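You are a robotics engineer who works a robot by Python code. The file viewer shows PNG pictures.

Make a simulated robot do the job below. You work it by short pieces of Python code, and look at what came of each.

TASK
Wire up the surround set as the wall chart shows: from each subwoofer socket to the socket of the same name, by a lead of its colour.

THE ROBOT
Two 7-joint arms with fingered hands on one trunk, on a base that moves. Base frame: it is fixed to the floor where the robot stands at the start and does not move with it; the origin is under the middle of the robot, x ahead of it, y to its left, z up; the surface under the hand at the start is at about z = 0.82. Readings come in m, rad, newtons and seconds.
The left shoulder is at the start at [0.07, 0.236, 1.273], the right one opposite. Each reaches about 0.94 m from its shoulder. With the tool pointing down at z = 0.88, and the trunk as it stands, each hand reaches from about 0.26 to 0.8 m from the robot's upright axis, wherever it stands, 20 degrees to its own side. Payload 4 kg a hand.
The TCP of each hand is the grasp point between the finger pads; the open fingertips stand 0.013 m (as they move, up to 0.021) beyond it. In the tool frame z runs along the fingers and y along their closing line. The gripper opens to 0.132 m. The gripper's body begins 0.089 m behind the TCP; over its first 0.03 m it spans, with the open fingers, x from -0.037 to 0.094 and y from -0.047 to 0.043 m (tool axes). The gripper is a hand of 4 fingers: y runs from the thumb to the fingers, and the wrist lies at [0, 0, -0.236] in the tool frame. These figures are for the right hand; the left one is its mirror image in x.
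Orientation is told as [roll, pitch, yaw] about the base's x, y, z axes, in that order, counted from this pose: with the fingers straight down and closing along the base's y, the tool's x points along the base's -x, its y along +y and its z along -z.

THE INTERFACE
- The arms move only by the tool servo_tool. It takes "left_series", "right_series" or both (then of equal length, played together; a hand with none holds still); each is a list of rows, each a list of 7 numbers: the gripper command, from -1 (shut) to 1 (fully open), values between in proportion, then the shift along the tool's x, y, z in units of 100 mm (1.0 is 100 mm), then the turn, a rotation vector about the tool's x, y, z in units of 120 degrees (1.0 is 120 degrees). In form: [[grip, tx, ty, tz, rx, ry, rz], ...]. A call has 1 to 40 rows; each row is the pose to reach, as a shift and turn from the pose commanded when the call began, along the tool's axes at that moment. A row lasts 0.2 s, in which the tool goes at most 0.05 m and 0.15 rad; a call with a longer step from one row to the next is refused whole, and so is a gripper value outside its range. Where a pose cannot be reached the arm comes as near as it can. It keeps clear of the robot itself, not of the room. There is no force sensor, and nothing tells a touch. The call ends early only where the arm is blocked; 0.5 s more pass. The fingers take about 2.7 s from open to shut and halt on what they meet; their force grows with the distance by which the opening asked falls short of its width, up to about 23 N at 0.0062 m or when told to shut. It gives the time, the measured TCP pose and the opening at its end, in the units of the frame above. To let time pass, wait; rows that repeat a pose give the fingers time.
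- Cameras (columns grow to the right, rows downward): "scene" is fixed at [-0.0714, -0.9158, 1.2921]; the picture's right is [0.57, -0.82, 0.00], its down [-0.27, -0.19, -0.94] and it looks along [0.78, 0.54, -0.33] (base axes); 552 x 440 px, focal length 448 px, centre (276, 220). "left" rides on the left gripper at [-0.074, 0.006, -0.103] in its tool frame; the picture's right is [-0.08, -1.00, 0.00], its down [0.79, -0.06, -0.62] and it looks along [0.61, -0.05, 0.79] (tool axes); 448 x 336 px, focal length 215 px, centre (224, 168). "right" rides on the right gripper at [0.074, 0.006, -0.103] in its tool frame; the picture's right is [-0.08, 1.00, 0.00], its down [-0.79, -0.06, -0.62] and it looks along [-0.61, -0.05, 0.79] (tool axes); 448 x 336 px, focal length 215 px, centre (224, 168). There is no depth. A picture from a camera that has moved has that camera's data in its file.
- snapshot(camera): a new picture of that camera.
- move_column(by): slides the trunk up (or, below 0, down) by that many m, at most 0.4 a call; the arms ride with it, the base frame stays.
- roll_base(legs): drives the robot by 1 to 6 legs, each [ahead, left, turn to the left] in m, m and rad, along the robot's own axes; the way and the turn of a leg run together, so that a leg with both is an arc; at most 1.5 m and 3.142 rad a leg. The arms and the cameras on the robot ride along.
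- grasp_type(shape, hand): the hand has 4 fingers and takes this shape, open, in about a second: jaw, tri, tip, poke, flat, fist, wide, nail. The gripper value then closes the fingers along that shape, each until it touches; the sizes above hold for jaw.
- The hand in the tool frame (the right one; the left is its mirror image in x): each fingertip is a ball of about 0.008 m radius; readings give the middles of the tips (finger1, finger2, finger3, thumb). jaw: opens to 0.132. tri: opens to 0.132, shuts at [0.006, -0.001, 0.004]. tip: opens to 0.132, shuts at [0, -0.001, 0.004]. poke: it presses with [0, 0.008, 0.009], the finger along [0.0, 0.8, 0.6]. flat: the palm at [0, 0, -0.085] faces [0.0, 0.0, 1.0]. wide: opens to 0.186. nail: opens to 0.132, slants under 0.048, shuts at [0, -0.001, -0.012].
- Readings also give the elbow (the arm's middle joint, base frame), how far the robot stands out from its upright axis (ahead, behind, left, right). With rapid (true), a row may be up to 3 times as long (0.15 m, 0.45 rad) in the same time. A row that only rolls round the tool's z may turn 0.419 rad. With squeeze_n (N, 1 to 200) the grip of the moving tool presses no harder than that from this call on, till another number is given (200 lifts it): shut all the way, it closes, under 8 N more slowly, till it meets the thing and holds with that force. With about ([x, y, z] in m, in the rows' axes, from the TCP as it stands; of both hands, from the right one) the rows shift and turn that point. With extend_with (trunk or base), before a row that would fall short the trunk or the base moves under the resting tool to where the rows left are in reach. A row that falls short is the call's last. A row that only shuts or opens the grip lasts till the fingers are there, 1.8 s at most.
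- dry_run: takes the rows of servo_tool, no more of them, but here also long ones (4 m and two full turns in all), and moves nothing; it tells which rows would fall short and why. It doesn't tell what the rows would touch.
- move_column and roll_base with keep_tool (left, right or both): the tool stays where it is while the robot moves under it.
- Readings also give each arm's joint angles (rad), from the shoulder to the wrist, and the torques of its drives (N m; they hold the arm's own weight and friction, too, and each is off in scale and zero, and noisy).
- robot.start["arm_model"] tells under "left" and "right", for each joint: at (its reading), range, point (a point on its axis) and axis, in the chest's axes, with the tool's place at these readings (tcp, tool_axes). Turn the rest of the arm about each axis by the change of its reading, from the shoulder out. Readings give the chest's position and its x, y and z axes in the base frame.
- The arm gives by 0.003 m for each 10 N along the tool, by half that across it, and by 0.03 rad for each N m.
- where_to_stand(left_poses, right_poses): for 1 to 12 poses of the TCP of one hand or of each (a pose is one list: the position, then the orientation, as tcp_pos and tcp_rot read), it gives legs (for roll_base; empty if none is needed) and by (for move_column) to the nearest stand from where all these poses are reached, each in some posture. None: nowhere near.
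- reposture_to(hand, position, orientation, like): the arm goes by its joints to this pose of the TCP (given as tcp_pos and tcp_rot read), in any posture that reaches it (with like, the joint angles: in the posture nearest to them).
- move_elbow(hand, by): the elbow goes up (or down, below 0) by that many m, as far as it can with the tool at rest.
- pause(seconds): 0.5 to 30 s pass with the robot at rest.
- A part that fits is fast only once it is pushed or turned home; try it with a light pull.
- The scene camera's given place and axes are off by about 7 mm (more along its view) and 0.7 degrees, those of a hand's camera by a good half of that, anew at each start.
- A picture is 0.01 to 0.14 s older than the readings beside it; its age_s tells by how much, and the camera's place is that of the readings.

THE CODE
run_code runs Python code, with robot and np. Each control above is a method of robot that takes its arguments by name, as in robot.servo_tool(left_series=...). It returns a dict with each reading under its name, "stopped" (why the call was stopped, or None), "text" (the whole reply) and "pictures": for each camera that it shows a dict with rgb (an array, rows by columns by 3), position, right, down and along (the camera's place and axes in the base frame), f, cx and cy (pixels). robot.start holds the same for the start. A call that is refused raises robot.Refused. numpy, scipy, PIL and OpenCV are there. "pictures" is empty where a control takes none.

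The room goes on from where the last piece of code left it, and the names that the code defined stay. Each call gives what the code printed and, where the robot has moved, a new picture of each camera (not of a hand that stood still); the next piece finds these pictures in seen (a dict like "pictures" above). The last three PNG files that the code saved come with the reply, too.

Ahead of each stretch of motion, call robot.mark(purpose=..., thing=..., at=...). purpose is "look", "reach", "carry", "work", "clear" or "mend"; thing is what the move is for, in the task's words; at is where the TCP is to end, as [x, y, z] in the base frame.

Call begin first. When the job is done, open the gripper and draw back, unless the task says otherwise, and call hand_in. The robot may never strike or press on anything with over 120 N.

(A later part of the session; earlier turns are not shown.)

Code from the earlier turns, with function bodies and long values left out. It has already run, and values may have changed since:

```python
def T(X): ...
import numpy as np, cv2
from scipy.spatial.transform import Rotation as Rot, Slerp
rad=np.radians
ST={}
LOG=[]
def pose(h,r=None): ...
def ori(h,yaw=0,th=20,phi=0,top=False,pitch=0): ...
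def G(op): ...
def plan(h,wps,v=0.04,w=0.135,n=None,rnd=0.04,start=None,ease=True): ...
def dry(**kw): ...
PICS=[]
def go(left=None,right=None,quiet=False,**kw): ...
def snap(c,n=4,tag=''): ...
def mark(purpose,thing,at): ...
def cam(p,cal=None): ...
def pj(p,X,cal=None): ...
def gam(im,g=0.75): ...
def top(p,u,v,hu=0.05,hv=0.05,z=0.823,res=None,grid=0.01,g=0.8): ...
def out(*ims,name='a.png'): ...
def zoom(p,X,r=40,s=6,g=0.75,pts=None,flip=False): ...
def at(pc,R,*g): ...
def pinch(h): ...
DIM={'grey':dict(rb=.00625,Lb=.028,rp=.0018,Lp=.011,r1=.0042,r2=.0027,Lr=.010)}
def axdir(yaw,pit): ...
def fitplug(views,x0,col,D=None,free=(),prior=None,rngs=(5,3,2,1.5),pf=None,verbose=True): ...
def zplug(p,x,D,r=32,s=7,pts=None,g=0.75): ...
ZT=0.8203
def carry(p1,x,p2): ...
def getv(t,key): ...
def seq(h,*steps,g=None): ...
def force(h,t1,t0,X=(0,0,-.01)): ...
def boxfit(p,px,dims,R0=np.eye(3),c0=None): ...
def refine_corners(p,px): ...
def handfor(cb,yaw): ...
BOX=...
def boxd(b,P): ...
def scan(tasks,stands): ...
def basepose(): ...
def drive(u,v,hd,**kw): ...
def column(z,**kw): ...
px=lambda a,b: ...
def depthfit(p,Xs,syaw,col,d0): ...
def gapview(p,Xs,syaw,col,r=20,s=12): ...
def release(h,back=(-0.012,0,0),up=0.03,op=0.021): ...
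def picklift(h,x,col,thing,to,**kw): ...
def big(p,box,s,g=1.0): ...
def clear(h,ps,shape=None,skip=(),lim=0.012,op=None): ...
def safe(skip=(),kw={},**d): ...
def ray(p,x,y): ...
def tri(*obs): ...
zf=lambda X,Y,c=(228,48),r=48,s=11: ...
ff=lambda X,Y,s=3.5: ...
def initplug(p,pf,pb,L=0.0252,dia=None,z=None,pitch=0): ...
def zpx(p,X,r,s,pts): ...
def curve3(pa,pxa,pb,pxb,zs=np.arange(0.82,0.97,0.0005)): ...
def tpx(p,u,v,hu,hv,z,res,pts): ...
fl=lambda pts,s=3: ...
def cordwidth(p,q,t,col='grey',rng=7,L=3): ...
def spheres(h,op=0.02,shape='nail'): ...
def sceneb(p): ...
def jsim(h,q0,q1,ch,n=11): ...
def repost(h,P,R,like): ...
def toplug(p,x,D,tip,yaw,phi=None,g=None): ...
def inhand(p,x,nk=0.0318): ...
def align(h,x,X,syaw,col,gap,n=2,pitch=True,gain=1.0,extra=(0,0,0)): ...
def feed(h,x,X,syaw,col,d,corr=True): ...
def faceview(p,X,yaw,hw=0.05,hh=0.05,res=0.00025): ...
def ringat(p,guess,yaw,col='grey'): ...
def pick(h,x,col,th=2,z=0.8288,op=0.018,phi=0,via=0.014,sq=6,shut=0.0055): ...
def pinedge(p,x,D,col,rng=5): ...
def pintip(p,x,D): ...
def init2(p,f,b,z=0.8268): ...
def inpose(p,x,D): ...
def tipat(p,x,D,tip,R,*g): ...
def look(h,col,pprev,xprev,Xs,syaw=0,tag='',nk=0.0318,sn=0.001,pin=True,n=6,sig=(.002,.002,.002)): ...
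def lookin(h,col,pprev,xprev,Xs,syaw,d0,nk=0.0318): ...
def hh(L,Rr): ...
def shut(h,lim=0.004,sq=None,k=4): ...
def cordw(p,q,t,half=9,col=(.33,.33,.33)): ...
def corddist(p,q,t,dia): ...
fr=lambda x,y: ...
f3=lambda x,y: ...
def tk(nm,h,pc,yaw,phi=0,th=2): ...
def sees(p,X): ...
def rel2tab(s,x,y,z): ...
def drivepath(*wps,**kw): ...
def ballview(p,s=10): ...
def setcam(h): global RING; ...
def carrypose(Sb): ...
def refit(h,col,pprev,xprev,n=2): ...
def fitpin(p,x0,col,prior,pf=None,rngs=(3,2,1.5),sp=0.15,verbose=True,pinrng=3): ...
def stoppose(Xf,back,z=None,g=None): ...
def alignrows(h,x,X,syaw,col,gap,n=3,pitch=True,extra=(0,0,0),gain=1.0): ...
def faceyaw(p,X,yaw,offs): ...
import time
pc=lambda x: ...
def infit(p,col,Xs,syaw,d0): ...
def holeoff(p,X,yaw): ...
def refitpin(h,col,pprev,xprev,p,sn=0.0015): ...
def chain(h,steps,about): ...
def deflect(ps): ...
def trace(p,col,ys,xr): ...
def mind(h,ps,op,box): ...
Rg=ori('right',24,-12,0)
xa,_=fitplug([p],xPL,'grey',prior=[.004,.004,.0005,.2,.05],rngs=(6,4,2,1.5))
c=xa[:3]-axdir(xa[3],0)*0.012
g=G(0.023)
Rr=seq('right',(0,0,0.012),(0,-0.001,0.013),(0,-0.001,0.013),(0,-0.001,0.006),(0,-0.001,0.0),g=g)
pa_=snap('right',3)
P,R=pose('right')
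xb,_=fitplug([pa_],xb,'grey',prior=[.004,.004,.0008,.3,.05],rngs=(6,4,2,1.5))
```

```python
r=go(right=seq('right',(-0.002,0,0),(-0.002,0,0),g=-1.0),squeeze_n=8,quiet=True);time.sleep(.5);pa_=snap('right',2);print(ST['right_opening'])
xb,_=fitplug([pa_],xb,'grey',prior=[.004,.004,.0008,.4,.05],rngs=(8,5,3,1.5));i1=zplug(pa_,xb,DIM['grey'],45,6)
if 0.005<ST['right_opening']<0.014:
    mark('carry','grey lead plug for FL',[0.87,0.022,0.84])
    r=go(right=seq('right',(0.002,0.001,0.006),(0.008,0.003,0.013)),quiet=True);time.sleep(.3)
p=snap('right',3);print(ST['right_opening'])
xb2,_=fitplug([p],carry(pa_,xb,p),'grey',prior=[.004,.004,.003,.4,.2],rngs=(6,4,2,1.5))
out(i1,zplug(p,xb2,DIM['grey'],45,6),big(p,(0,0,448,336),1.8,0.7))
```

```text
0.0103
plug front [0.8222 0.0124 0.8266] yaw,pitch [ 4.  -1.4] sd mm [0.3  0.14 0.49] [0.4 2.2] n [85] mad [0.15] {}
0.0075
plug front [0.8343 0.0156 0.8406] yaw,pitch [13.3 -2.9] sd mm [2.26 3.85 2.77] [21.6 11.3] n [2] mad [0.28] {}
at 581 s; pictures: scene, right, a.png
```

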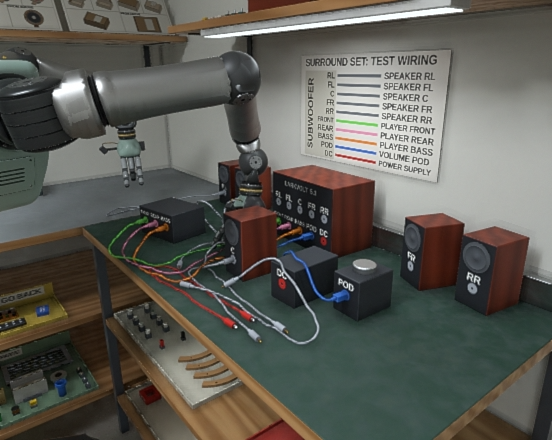

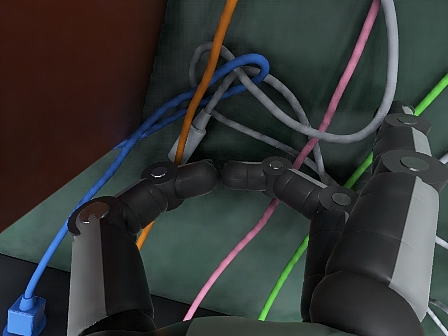

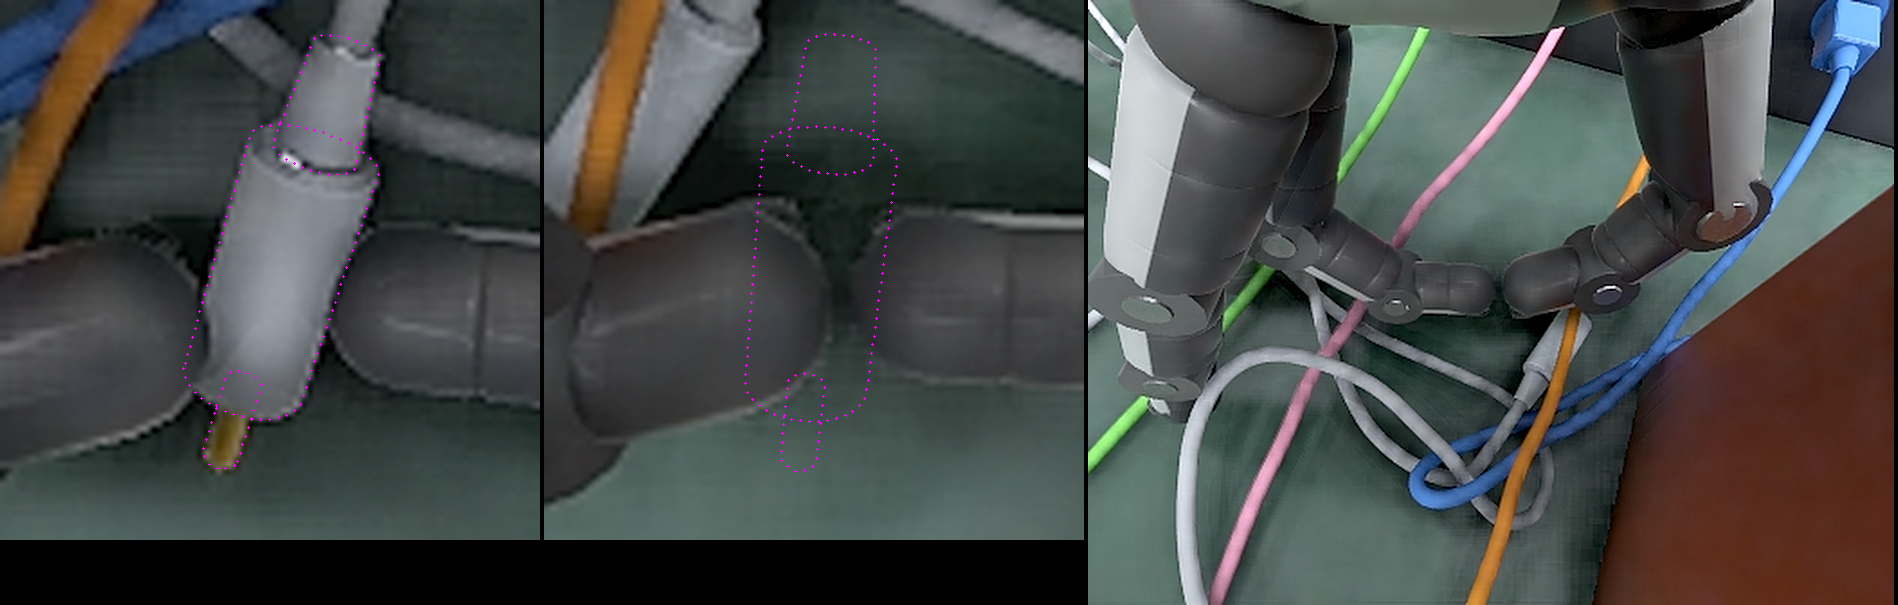

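```python
p=snap('right',6)
x0=init2(p,(180,160),(197,131),z=0.8268);print(x0)
xb,_=fitplug([p],x0,'grey',prior=[.006,.006,.0008,.3,.05],rngs=(5,3,2,1.5));print('neck',xb[:3]-axdir(*xb[3:5])*0.0318,pinch('right'))
out(zplug(p,xb,DIM['grey'],45,7),top(p,0.80,0.02,0.06,0.07,z=0.826,grid=0.01))
```

```text
[ 0.8295 -0.0083  0.8268 -0.2173  0.    ]
plug front [ 0.829  -0.0106  0.8273] yaw,pitch [-14.8  -1.8] sd mm [0.31 0.1  0.58] [0.3 2.4] n [99] mad [0.12] {}
neck [ 0.7982 -0.0025  0.8283] [0.8199 0.0144 0.8421]
at 581 s; pictures: a.png
```

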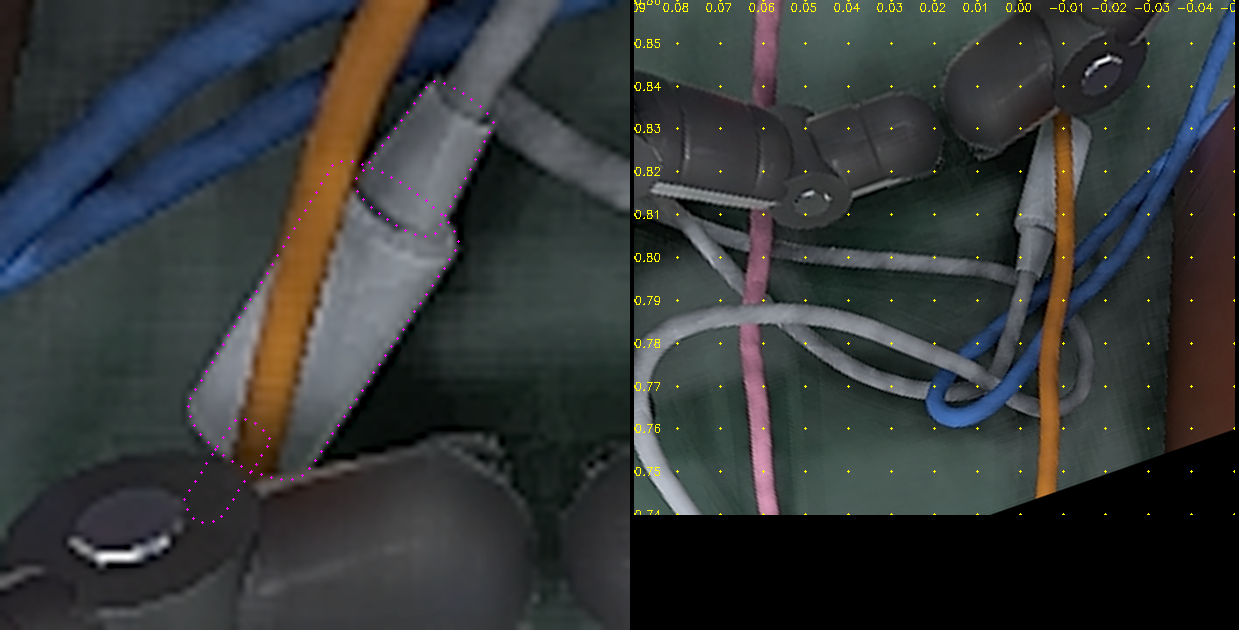

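```python
im=gam(cv2.resize(p['rgb'][0:260,0:200],None,fx=3.5,fy=3.5,interpolation=cv2.INTER_CUBIC),0.5)
b=BOX['C'];cs=np.array([[b[0]+sx*b[2]/2,b[1]+b[3]/2,z] for sx in(-1,1) for z in np.linspace(ZT,ZT+0.147,30)]+[[b[0]+sx*b[2]/2,b[1]+b[3]/2,ZT] for sx in np.linspace(-1,1,30)])
for q_ in pj(p,cs): cv2.circle(im,(int((q_[0]+.5)*3.5),int((q_[1]+.5)*3.5)),1,(0,255,255),-1)
ps_=snap('scene',4);s0=[q for q in PICS if q['cam']=='scene'][0]
def boxpts(b,n=20):
    u,v,a,w,h,yw=b;Q=Rot.from_euler('z',rad(yw)).as_matrix();C=np.array([[sx*a/2,sy*w/2,sz*h] for sx in(-1,1) for sy in(-1,1) for sz in(0,1)])@Q.T+[u,v,ZT];o=[]
    for i in range(8):
        for j in range(i):
            if bin(i^j).count('1')==1: o+=list(np.linspace(C[i],C[j],n))
    return np.array(o)
out(im,zoom(sceneb(ps_),np.array([0.7755,-0.079,0.89]),50,6,pts=boxpts(b)),zoom(sceneb(s0),np.array([0.7755,-0.079,0.89]),50,6,pts=boxpts((0.80,-0.097,0.097,0.076,0.147,0))))
```

```text
at 581 s; pictures: a.png
```

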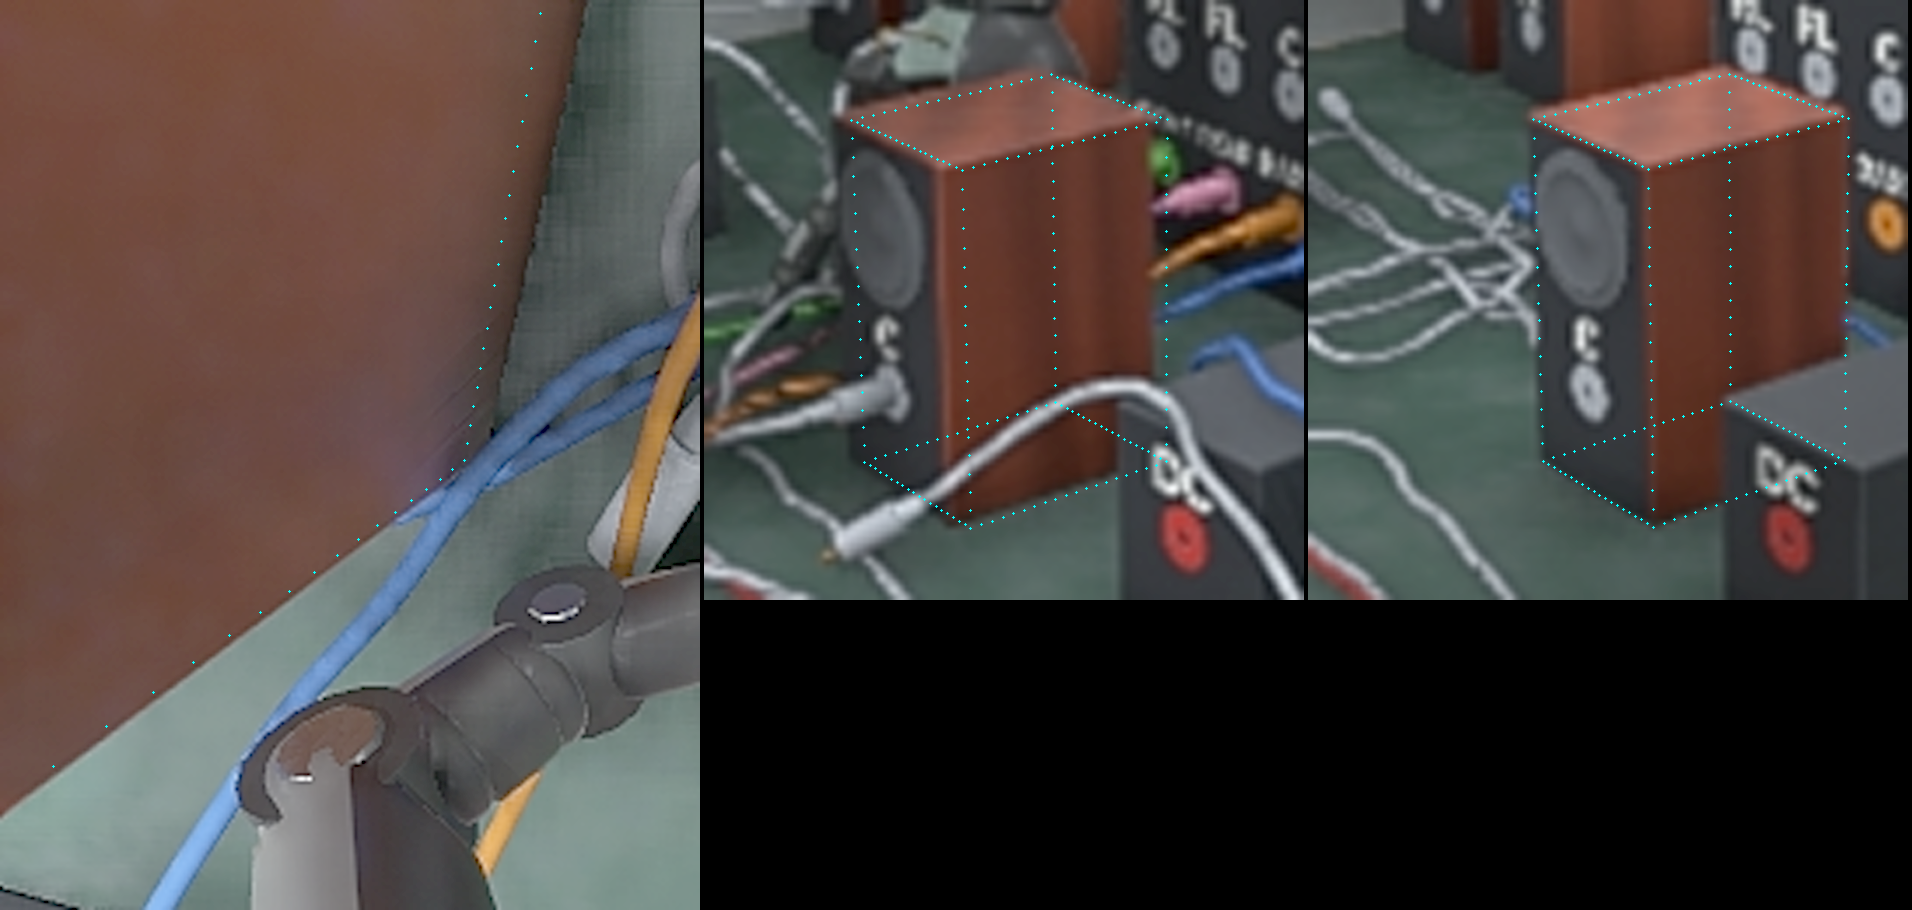

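```python
q=PICS[51];print(cam(q)[0],q['t'])
sc=[s for s in PICS if s['cam']=='scene' and 60<s['t']<100];print([(s['id'],s['t']) for s in sc])
out(big(q,(0,0,448,336),1.5,0.7),*[big(s,(170,100,370,320),3,0.8)[::-1,::-1].copy() for s in sc[:3]])
```

```text
[ 0.8209 -0.0884  0.951 ] 76.8
[]
at 581 s; pictures: a.png
```

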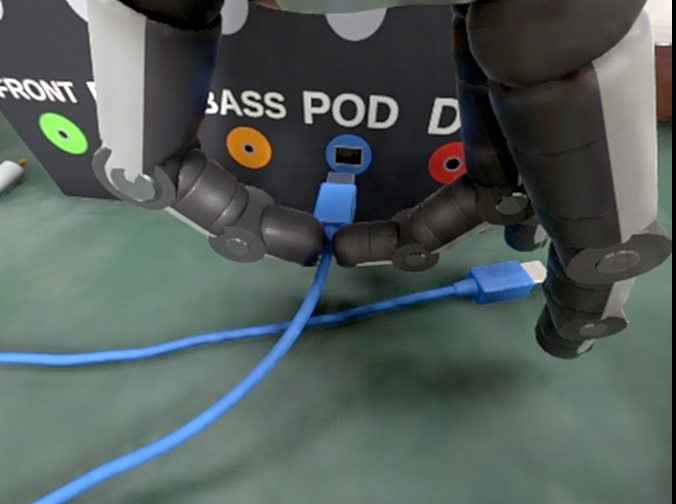

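```python
tt=[float(getv(t,'time')) if 'time' in t else -1 for t in LOG]
for t,s in zip(tt,LOG):
    if 28<t<125:
        try: print(t,'R',T(getv(s,'right_tcp_pos')).round(3),getv(s,'right_opening'),'L',T(getv(s,'left_tcp_pos')).round(3))
        except Exception as e: pass
```

```text
32.2 R [ 0.723 -0.333  1.068] 0.1318 L [ 0.672 -0.105  0.855]
33.7 R [ 0.723 -0.333  1.068] 0.1318 L [ 0.701 -0.1    0.856]
34.6 R [ 0.72  -0.333  1.069] 0.1318 L [ 0.705 -0.102  0.856]
36.2 R [ 0.722 -0.333  1.067] 0.1318 L [ 0.703 -0.102  0.857]
37.3 R [ 0.722 -0.333  1.067] 0.1318 L [ 0.706 -0.103  0.855]
38.2 R [ 0.723 -0.333  1.066] 0.1318 L [ 0.715 -0.103  0.858]
41.0 R [ 0.818 -0.095  0.947] 0.113 L [ 0.715 -0.104  0.86 ]
43.5 R [ 0.819 -0.098  0.947] 0.074 L [ 0.716 -0.104  0.86 ]
44.7 R [ 0.82  -0.097  0.946] 0.0734 L [ 0.719 -0.103  0.856]
45.4 R [ 0.82  -0.097  0.946] 0.0734 L [ 0.719 -0.102  0.859]
46.5 R [ 0.822 -0.097  0.946] 0.0734 L [ 0.724 -0.103  0.861]
46.9 R [ 0.821 -0.097  0.946] 0.0734 L [ 0.724 -0.103  0.859]
47.4 R [ 0.822 -0.097  0.946] 0.0734 L [ 0.724 -0.102  0.859]
47.8 R [ 0.822 -0.097  0.946] 0.0733 L [ 0.724 -0.103  0.86 ]
50.6 R [ 0.821 -0.097  0.946] 0.0733 L [ 0.685 -0.072  0.902]
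54.3 R [ 0.756 -0.063  0.952] 0.0723 L [0.783 0.187 1.08 ]
56.8 R [ 0.816 -0.098  0.945] 0.0733 L [0.785 0.188 1.079]
59.9 R [ 0.706 -0.138  0.944] 0.0733 L [0.785 0.188 1.079]
64.0 R [ 0.705 -0.137  0.944] 0.0733 L [0.783 0.191 1.079]
65.7 R [ 0.705 -0.137  0.944] 0.0733 L [0.782 0.189 1.079]
70.2 R [ 0.705 -0.137  0.944] 0.0733 L [ 0.882 -0.131  0.845]
72.2 R [ 0.705 -0.137  0.944] 0.0732 L [ 0.873 -0.134  0.817]
73.3 R [ 0.705 -0.137  0.944] 0.0733 L [ 0.875 -0.135  0.841]
76.8 R [ 0.705 -0.137  0.944] 0.0733 L [ 0.903 -0.08   0.855]
78.1 R [ 0.705 -0.137  0.944] 0.0733 L [ 0.911 -0.081  0.858]
79.2 R [ 0.705 -0.137  0.944] 0.0733 L [ 0.919 -0.082  0.859]
80.2 R [ 0.706 -0.136  0.946] 0.073 L [ 0.922 -0.081  0.861]
81.6 R [ 0.706 -0.136  0.946] 0.0732 L [ 0.93  -0.082  0.859]
82.3 R [ 0.706 -0.136  0.946] 0.0732 L [ 0.93  -0.082  0.859]
83.2 R [ 0.707 -0.137  0.944] 0.0732 L [ 0.926 -0.082  0.858]
85.3 R [ 0.706 -0.137  0.944] 0.0732 L [ 0.928 -0.082  0.859]
87.3 R [ 0.706 -0.137  0.944] 0.0732 L [ 0.914 -0.082  0.889]
93.6 R [ 0.706 -0.137  0.944] 0.0732 L [ 0.883 -0.13   0.852]
95.8 R [ 0.707 -0.137  0.944] 0.0732 L [ 0.889 -0.149  0.817]
97.5 R [ 0.707 -0.137  0.945] 0.0732 L [ 0.887 -0.149  0.838]
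100.8 R [ 0.793 -0.094  0.935] 0.0732 L [0.889 0.027 0.898]
108.6 R [ 0.922 -0.367  0.853] 0.0001 L [ 0.734 -0.369  0.858]
110.0 R [ 0.922 -0.367  0.853] 0.0001 L [ 0.735 -0.369  0.861]
111.0 R [ 0.922 -0.368  0.853] 0.0001 L [ 0.736 -0.371  0.858]
112.1 R [ 0.921 -0.368  0.854] 0.0001 L [ 0.741 -0.37   0.858]
113.0 R [ 0.921 -0.368  0.854] 0.0001 L [ 0.749 -0.37   0.858]
114.3 R [ 0.92  -0.368  0.854] 0.0001 L [ 0.751 -0.37   0.856]
115.4 R [ 0.92  -0.369  0.854] 0.0001 L [ 0.751 -0.367  0.858]
116.3 R [ 0.92  -0.369  0.854] 0.0001 L [ 0.756 -0.368  0.857]
117.0 R [ 0.92  -0.369  0.856] 0.0001 L [ 0.758 -0.368  0.859]
118.8 R [ 0.923 -0.368  0.853] 0.0001 L [ 0.757 -0.367  0.858]
123.4 R [ 0.862 -0.52   0.983] 0.0001 L [0.708 0.082 1.072]
at 581 s; pictures: none, as the robot has not moved
```

```python
BOX['C']=(0.774,-0.075,0.097,0.076,0.147,-1.5)
def spheres2(h,op):
    P,r,nm=spheres(h,op,'nail');P=P.copy()
    for i,n in enumerate(nm):
        if n=='thumb' or (n=='tip' and P[i,1]<0): P[i,1]-=0.002*(P[i,2]<-0.018);P[i,2]+=0.006*(-0.06<P[i,2]<-0.018)
    return P,r,nm
res=[];op=0.024;P_,r_,nm_=spheres2('right',op);sp=np.array([n=='spare' for n in nm_]);th_=np.array([0,-0.0215,-0.0125])
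for tu in (0.826,0.830,0.834):
  for yaw in range(0,41,5):
    for th in range(-35,-4,5):
      for phi in (-6,-3,0,3):
        R=ori('right',yaw,th,phi);Pp=np.array([tu,-0.0275-(tu-0.826)*0.25,0.8315])-R@th_;Pw=Pp+P_@R.T;d=boxd(BOX['C'],Pw)-r_;b=(Pw[:,2]-ZT-r_)
        if b[sp].min()>-0.006: res.append((d.min(),nm_[d.argmin()],tu,yaw,th,phi,b[sp].min(),b[~sp].min()))
for tu in (0.826,0.830,0.834):
    for x in sorted([x for x in res if x[2]==tu],key=lambda x:-x[0])[:5]: print([round(float(y),4) if not isinstance(y,str) else y for y in x])
```

```text
[0.0012, 'tip', 0.826, 40.0, -35.0, -3.0, -0.0048, 0.0021]
[0.0011, 'tip', 0.826, 35.0, -35.0, -3.0, -0.0048, 0.0021]
[0.0006, 'tip', 0.826, 30.0, -35.0, -3.0, -0.0048, 0.0021]
[0.0, 'cam', 0.826, 30.0, -30.0, -3.0, -0.0032, 0.0021]
[-0.0, 'cam', 0.826, 30.0, -35.0, -6.0, 0.0017, 0.001]
[0.0023, 'tip', 0.83, 35.0, -35.0, -3.0, -0.0048, 0.0021]
[0.0022, 'tip', 0.83, 30.0, -35.0, -3.0, -0.0048, 0.0021]
[0.0021, 'tip', 0.83, 25.0, -35.0, -3.0, -0.0048, 0.0021]
[0.0019, 'tip', 0.83, 20.0, -35.0, -3.0, -0.0048, 0.0021]
[0.0019, 'tip', 0.83, 20.0, -30.0, -3.0, -0.0032, 0.0021]
[0.0044, 'tip', 0.834, 25.0, -35.0, -3.0, -0.0048, 0.0021]
[0.0043, 'tip', 0.834, 20.0, -35.0, -3.0, -0.0048, 0.0021]
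[0.0041, 'tip', 0.834, 15.0, -35.0, -3.0, -0.0048, 0.0021]
[0.0041, 'tip', 0.834, 15.0, -30.0, -3.0, -0.0032, 0.0021]
[0.004, 'tip', 0.834, 10.0, -30.0, -3.0, -0.0032, 0.0021]
at 581 s; pictures: none, as the robot has not moved
```

```python
g=G(0.024);Rs=ori('right',22,-28,-3)
def bythumb(X,R,g): return (np.array(X)-R@th_,R,g)
Rr=[(a,b,g) for a,b,_ in plan('right',[bythumb((0.838,-0.008,0.8465),ori('right',23,-24,-2),g),bythumb((0.8335,-0.0295,0.8445),Rs,g)],v=0.01,w=0.08,rnd=0.008)]
for p_,R_,_ in Rr:
    Pw=p_+P_@R_.T;d=boxd(BOX['C'],Pw)-r_;print(nm_[d.argmin()],round(d.min(),4),end='; ')
print(dry(right=Rr)[:40]);mark('mend','grey lead plug for FL',list(Rr[-1][0]))
r=go(right=Rr,quiet=True);time.sleep(.3);p=snap('right',4)
P,R=pose('right');print((P+np.array(ST['right_fingertips'])@R.T).round(4))
xb,_=fitplug([p],xb,'grey',prior=[.004,.004,.0008,.3,.05],rngs=(5,3,2,1.5))
out(zplug(p,xb,DIM['grey'],50,7),big(p,(0,0,448,336),2,0.6))
```

```text
thumb 0.01; thumb 0.0119; thumb 0.0137; thumb 0.0133; cam 0.0084; cam 0.0029; cam 0.0005; every row is in reach
right fingertips a
[[ 0.7679  0.0793  0.8613]
 [ 0.8169  0.0104  0.8446]
 [ 0.8063  0.0937  0.8387]
 [ 0.8333 -0.0273  0.8455]]
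plug front [ 0.8301 -0.0109  0.8273] yaw,pitch [-14.3  -4.2] sd mm [0.16 0.1  0.63] [0.3 2. ] n [126] mad [0.1] {}
at 583 s; pictures: scene, right, a.png
```

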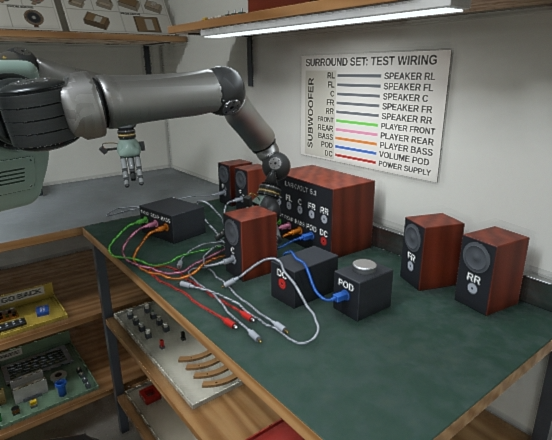

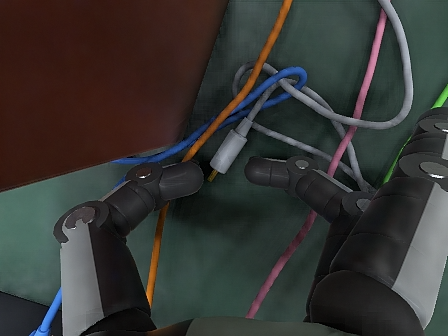

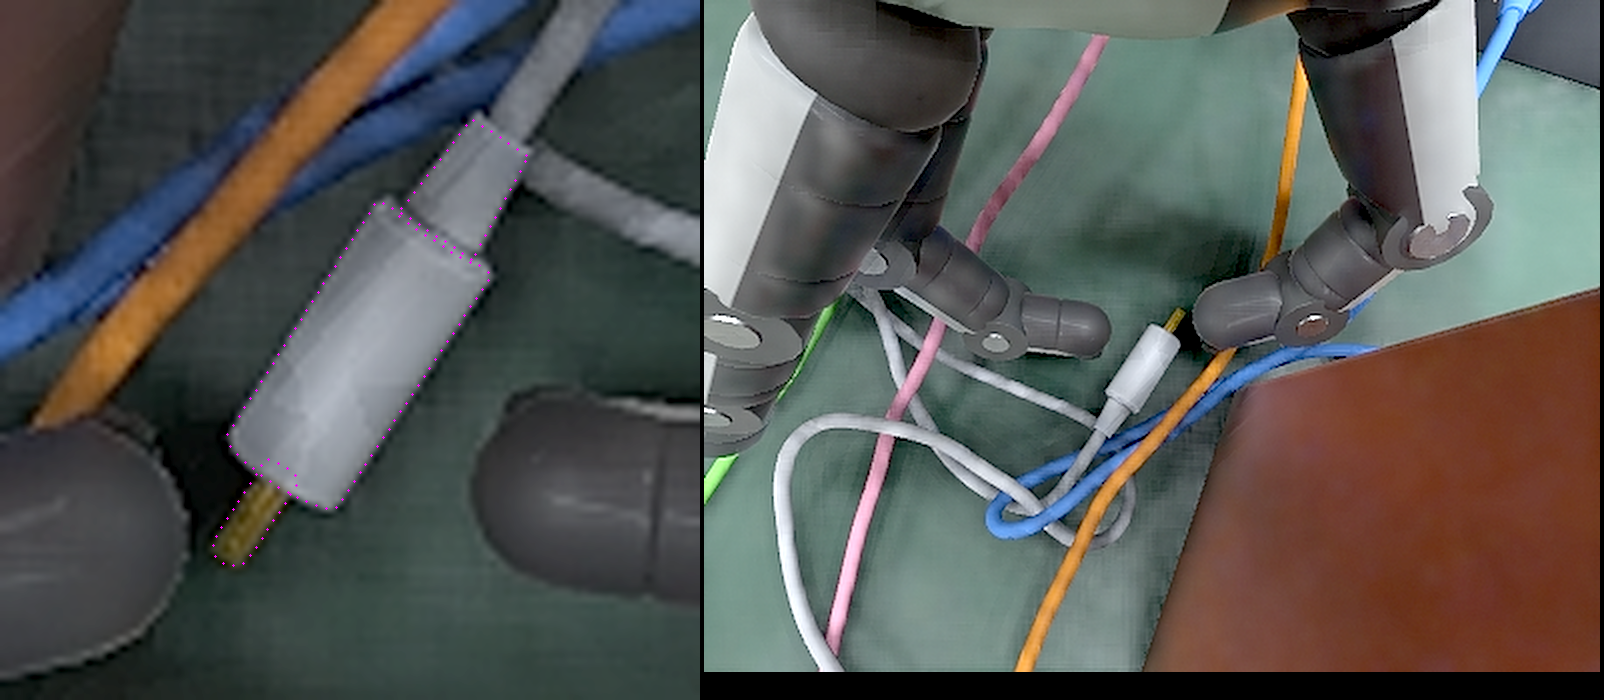

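```python
Rr=[(a,b,g) for a,b,_ in plan('right',[bythumb((0.832,-0.0275,0.8335),Rs,g),bythumb((0.829,-0.010,0.8315),ori('right',22,-23,-2.5),g),bythumb((0.8235,0.008,0.8305),ori('right',22,-10,-1),g)],v=0.008,w=0.07,rnd=0.004)]
for p_,R_,_ in Rr:
    Pw=p_+P_@R_.T;d=boxd(BOX['C'],Pw)-r_;print(nm_[d.argmin()],round(d.min(),4),round((Pw[:,2]-ZT-r_)[sp].min(),4),end='; ')
print(dry(right=Rr)[:40])
r=go(right=Rr,quiet=True);time.sleep(.3);p=snap('right',4)
P,R=pose('right');print((P+np.array(ST['right_fingertips'])@R.T).round(4),pinch('right'))
out(big(p,(0,0,448,336),2,0.6),top(p,0.81,0.02,0.06,0.07,z=0.826,grid=0.01))
```

```text
cam 0.0023 0.0064; cam 0.0036 0.0002; tip 0.0052 -0.001; thumb 0.0054 -0.0016; thumb 0.0067 -0.0017; thumb 0.0088 -0.0015; thumb 0.0116 -0.0013; thumb 0.0128 -0.0012; thumb 0.0132 -0.0011; every row is in reach
right fingertips a
[[0.7548 0.1145 0.8369]
 [0.8064 0.046  0.8294]
 [0.797  0.1314 0.8292]
 [0.8223 0.0082 0.8302]] [0.8155 0.025  0.8311]
at 586 s; pictures: scene, right, a.png
```

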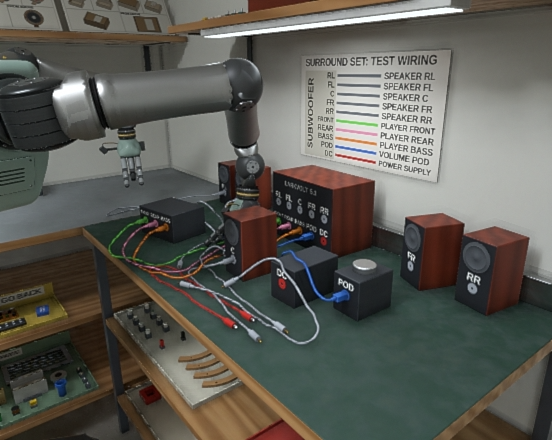

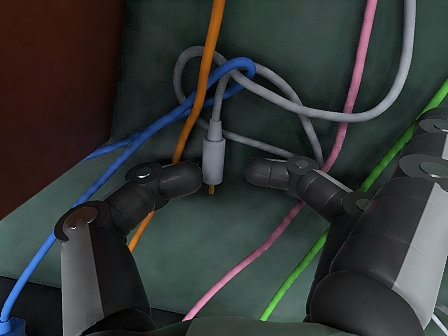

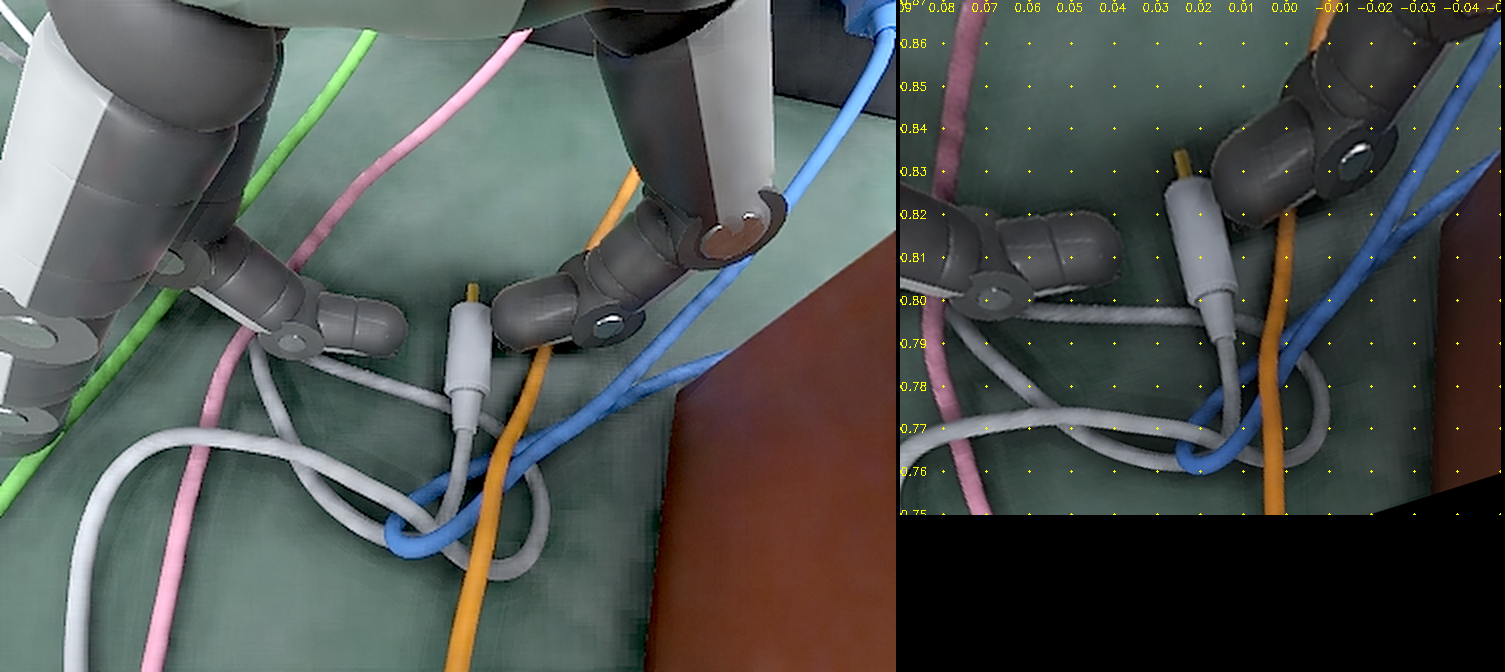

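```python
x0=init2(p,(212,184),(215,143),z=0.8268);xb,_=fitplug([p],x0,'grey',prior=[.006,.006,.0008,.3,.05],rngs=(5,3,2,1.5))
c=xb[:3]-axdir(xb[3],0)*0.014;c[2]=0.8288;Rg=ori('right',np.degrees(xb[3])+2,-6,-1);print(c)
Rr=[(a,b,G(0.021)) for a,b,_ in plan('right',[at(c,Rg)],n=3)]
Pw=Rr[-1][0]+P_@Rg.T;d=boxd(BOX['C'],Pw)-r_;print(nm_[d.argmin()],round(d.min(),4));assert d.min()>0.002
mark('reach','grey lead plug for FL',list(c))
r=go(right=Rr+[(Rr[-1][0],Rg,-1.0)],squeeze_n=6,quiet=True);time.sleep(.5);p=snap('right',3);print(ST['right_opening'],pinch('right'))
xb2,_=fitplug([p],xb,'grey',prior=[.004,.004,.0008,.3,.05],rngs=(5,3,2,1.5))
out(zplug(p,xb2,DIM['grey'],45,7),big(p,(0,0,448,336),2,0.6))
```

```text
plug front [0.8245 0.0224 0.8267] yaw,pitch [13.  -0.3] sd mm [0.28 0.11 0.49] [0.2 2.1] n [110] mad [0.14] {}
[0.8109 0.0192 0.8288]
thumb -0.0033
Traceback (most recent call last):
  File "code373", line 4, in <module>
    Pw=Rr[-1][0]+P_@Rg.T;d=boxd(BOX['C'],Pw)-r_;print(nm_[d.argmin()],round(d.min(),4));assert d.min()>0.002
                                                                                               ^^^^^^^^^^^^^
AssertionError
at 586 s; pictures: none, as the robot has not moved
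```

```python
c=xb[:3]-axdir(xb[3],0)*0.013;c[2]=0.8288;Rg=ori('right',18,-12,-1)
P2,r2,n2=spheres2('right',0.02)
Rr=[(a,b,G(0.019)) for a,b,_ in plan('right',[at(c,Rg)],n=3)]
Pw=Rr[-1][0]+P2@Rg.T;d=boxd(BOX['C'],Pw)-r2;print(n2[d.argmin()],round(d.min(),4));assert d.min()>0.002
mark('reach','grey lead plug for FL',list(c))
r=go(right=Rr+[(Rr[-1][0],Rg,-1.0)],squeeze_n=6,quiet=True);time.sleep(.5);p=snap('right',3);print(ST['right_opening'],pinch('right'))
xb2,_=fitplug([p],xb,'grey',prior=[.004,.004,.0008,.3,.05],rngs=(5,3,2,1.5))
out(zplug(p,xb2,DIM['grey'],45,7),big(p,(0,0,448,336),2,0.6))
```

```text
thumb 0.0038
0.0069 [0.8128 0.0216 0.8314]
plug front [0.826  0.0232 0.8271] yaw,pitch [13.9  0.1] sd mm [0.33 0.14 0.49] [0.3 2.1] n [81] mad [0.19] {}
at 588 s; pictures: scene, right, a.png
```

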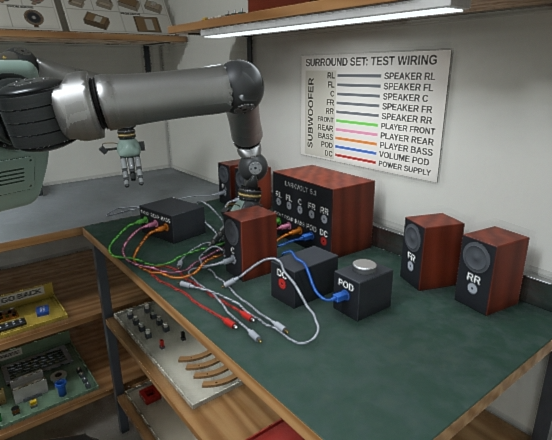

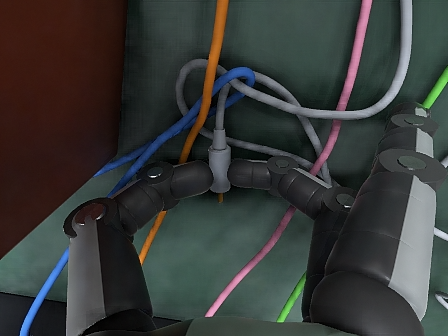

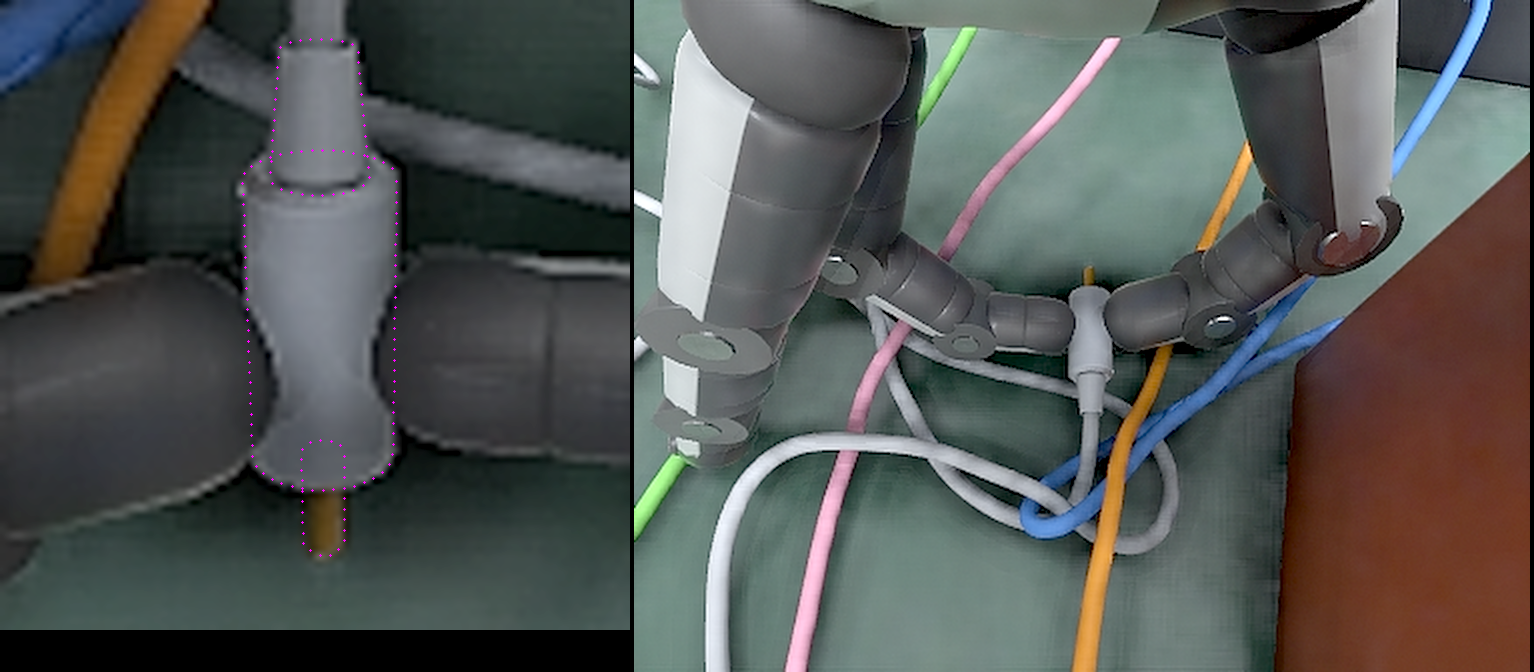

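```python
c0=pinch('right');mark('carry','grey lead plug for FL',[0.872,0.028,0.82])
Rr=plan('right',[at(c0+[0.018,0.004,0.001],ori('right',16,-11,-3),-1.0),at((0.872,0.028,c0[2]+0.0015),ori('right',5,-4,-4),-1.0)],v=0.01,w=0.07,rnd=0.008)
for p_,R_,_ in Rr:
    Pw=p_+P2@R_.T;d=boxd(BOX['C'],Pw)-r2;print(n2[d.argmin()],round(d.min(),4),end='; ')
T0=LOG[-1];r=go(right=Rr,quiet=True);time.sleep(.3);p=snap('right',3);print(ST['right_opening'],pinch('right'))
xb3,_=fitplug([p],carry(PICS[-2],xb2,p),'grey',prior=[.004,.004,.002,.3,.15],rngs=(6,4,2,1.5))
out(zplug(p,xb3,DIM['grey'],45,7),big(p,(0,0,448,336),2,0.6))
```

```text
thumb 0.0095; thumb 0.0165; palm 0.0204; palm 0.023; palm 0.0262; palm 0.0298; palm 0.0326; palm 0.0338; 0.0063 [0.8693 0.0271 0.832 ]
plug front [0.8826 0.0276 0.8277] yaw,pitch [1.7 2.5] sd mm [0.5  0.13 0.53] [0.3 2.5] n [79] mad [0.19] {}
at 591 s; pictures: scene, right, a.png
```

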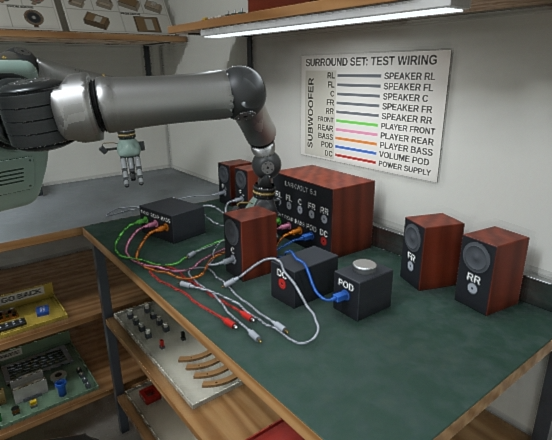

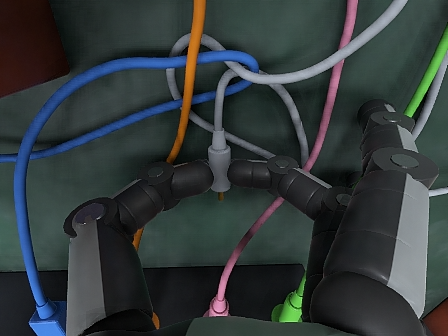

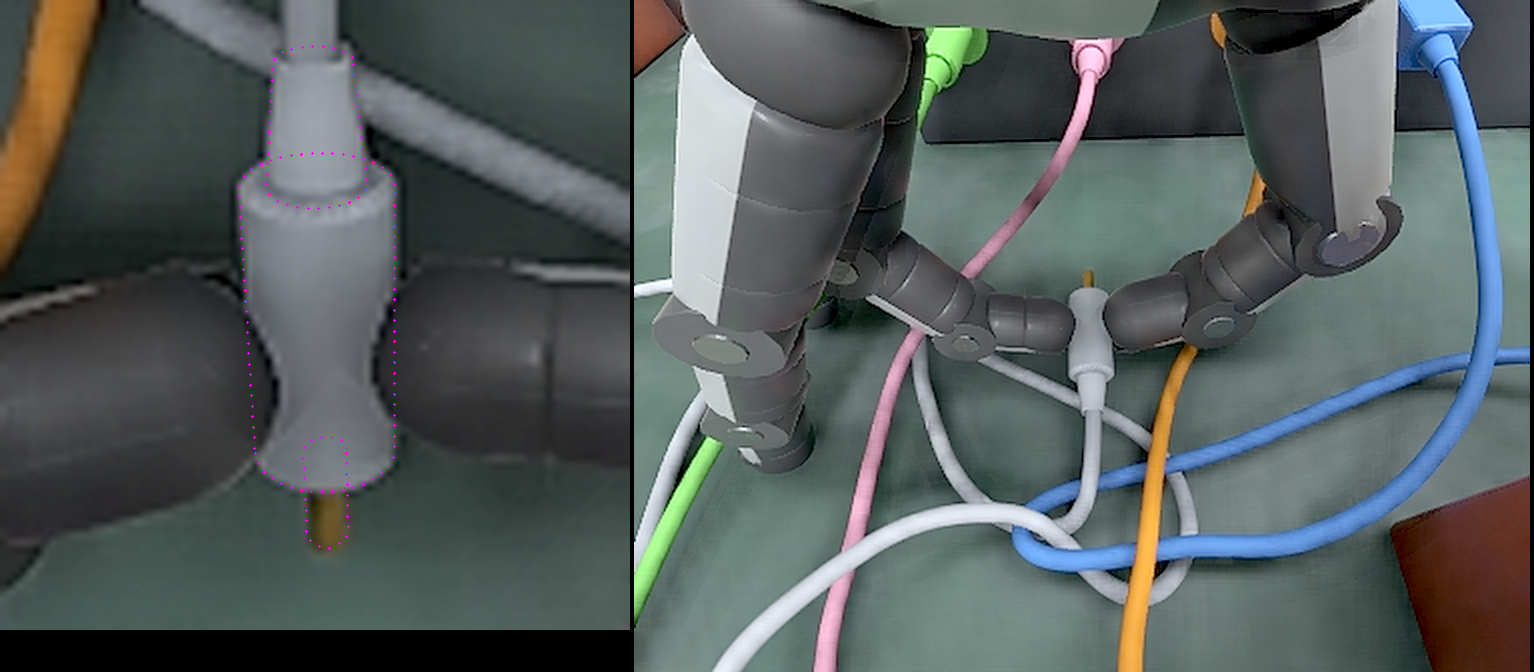

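```python
g=G(0.019);nk_=xb3[:3]-axdir(xb3[3],0)*0.0318;nk_[2]=0.8290;Rg=ori('right',np.degrees(xb3[3]),3,-2);p0,R0=pose('right')
mark('reach','grey lead plug for FL',list(nk_))
Rr=[(p0,R0,g)]+[(a,b,g) for a,b,_ in plan('right',[at(nk_,Rg)],v=0.008,w=0.07)]
clear('right',Rr,lim=0.006);r=go(right=Rr,quiet=True);time.sleep(.3);p=snap('right',3);print(ST['right_opening'],pinch('right'))
xb4,_=fitplug([p],xb3,'grey',prior=[.005,.005,.001,.3,.1],rngs=(7,4,2,1.5));print('neck',xb4[:3]-axdir(*xb4[3:5])*0.0318)
out(zplug(p,xb4,DIM['grey'],50,7),big(p,(0,0,448,336),2,0.6))
```

```text
right 5 rows; near: bench-tip -1mm@4, bench-spare 2mm@4
0.0201 [0.8527 0.0239 0.8294]
plug front [0.8721 0.0186 0.8269] yaw,pitch [-28.5 -10.2] sd mm [1.09 0.28 0.85] [1.1 1.9] n [53] mad [0.34] {}
neck [0.8446 0.0335 0.8325]
at 594 s; pictures: scene, right, a.png
```

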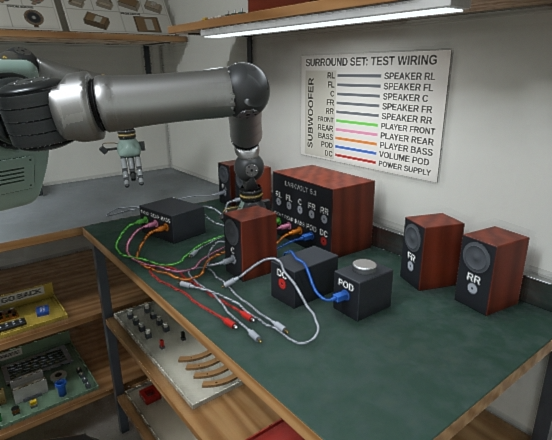

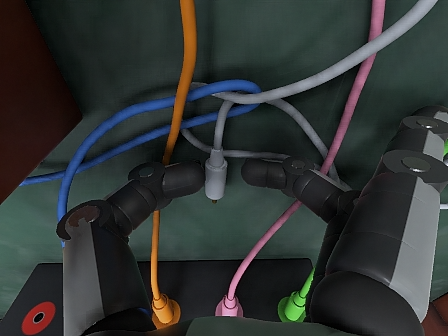

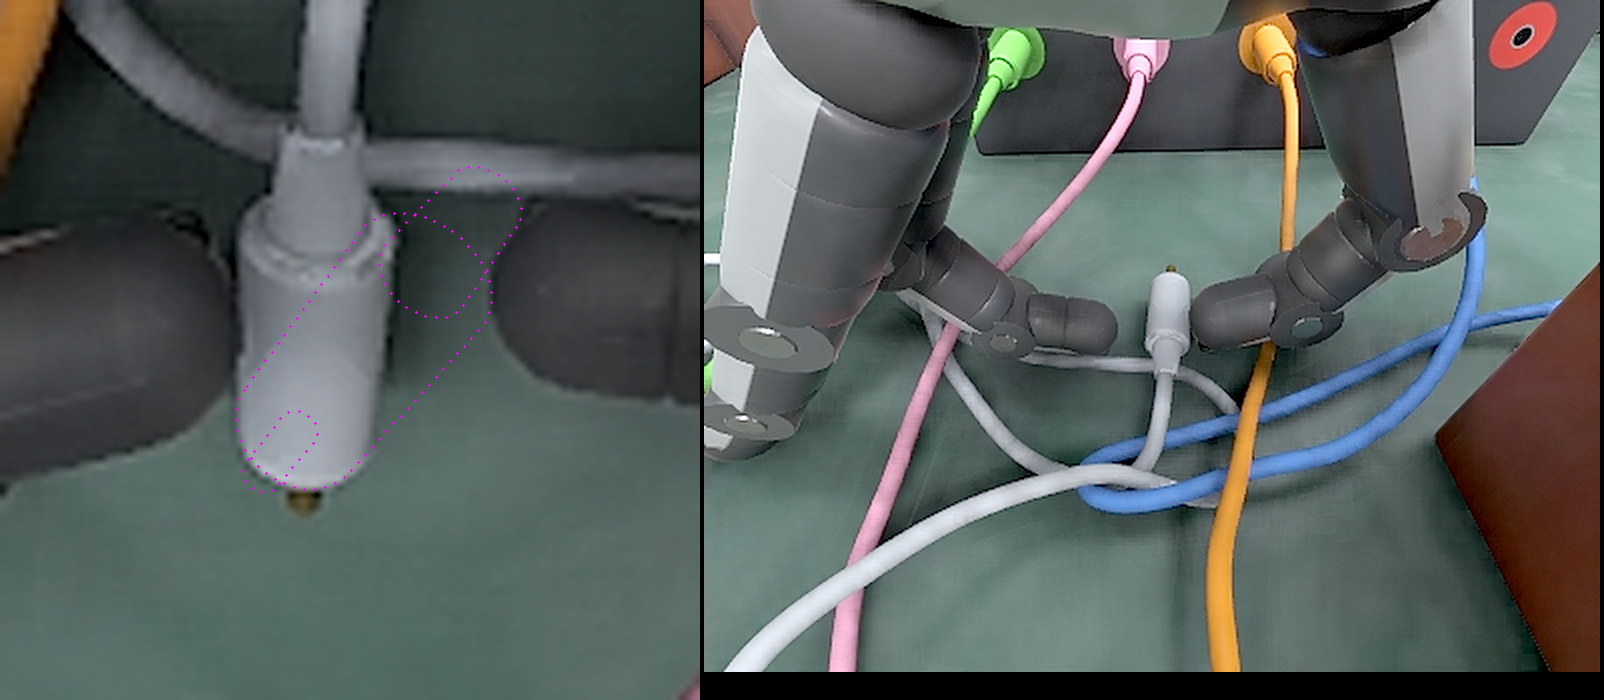

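```python
x0=init2(p,(214,193),(216,165),z=0.8268);xb4,_=fitplug([p],x0,'grey',prior=[.006,.006,.001,.3,.1],rngs=(5,3,2,1.5));print('neck',xb4[:3]-axdir(*xb4[3:5])*0.0318,pinch('right'))
P,R=pose('right');print((P+np.array(ST['right_fingertips'])@R.T).round(4))
out(zplug(p,xb4,DIM['grey'],50,7),top(p,0.84,0.02,0.05,0.06,z=0.824,grid=0.01))
```

```text
plug front [0.8729 0.0192 0.8267] yaw,pitch [-7.  -4.5] sd mm [0.7  0.12 0.53] [0.3 1.5] n [93] mad [0.17] {}
neck [0.8414 0.0231 0.8292] [0.8527 0.0239 0.8294]
[[0.8281 0.1258 0.8272]
 [0.8521 0.0445 0.8288]
 [0.8733 0.1288 0.8322]
 [0.8535 0.0064 0.8293]]
at 594 s; pictures: a.png
```

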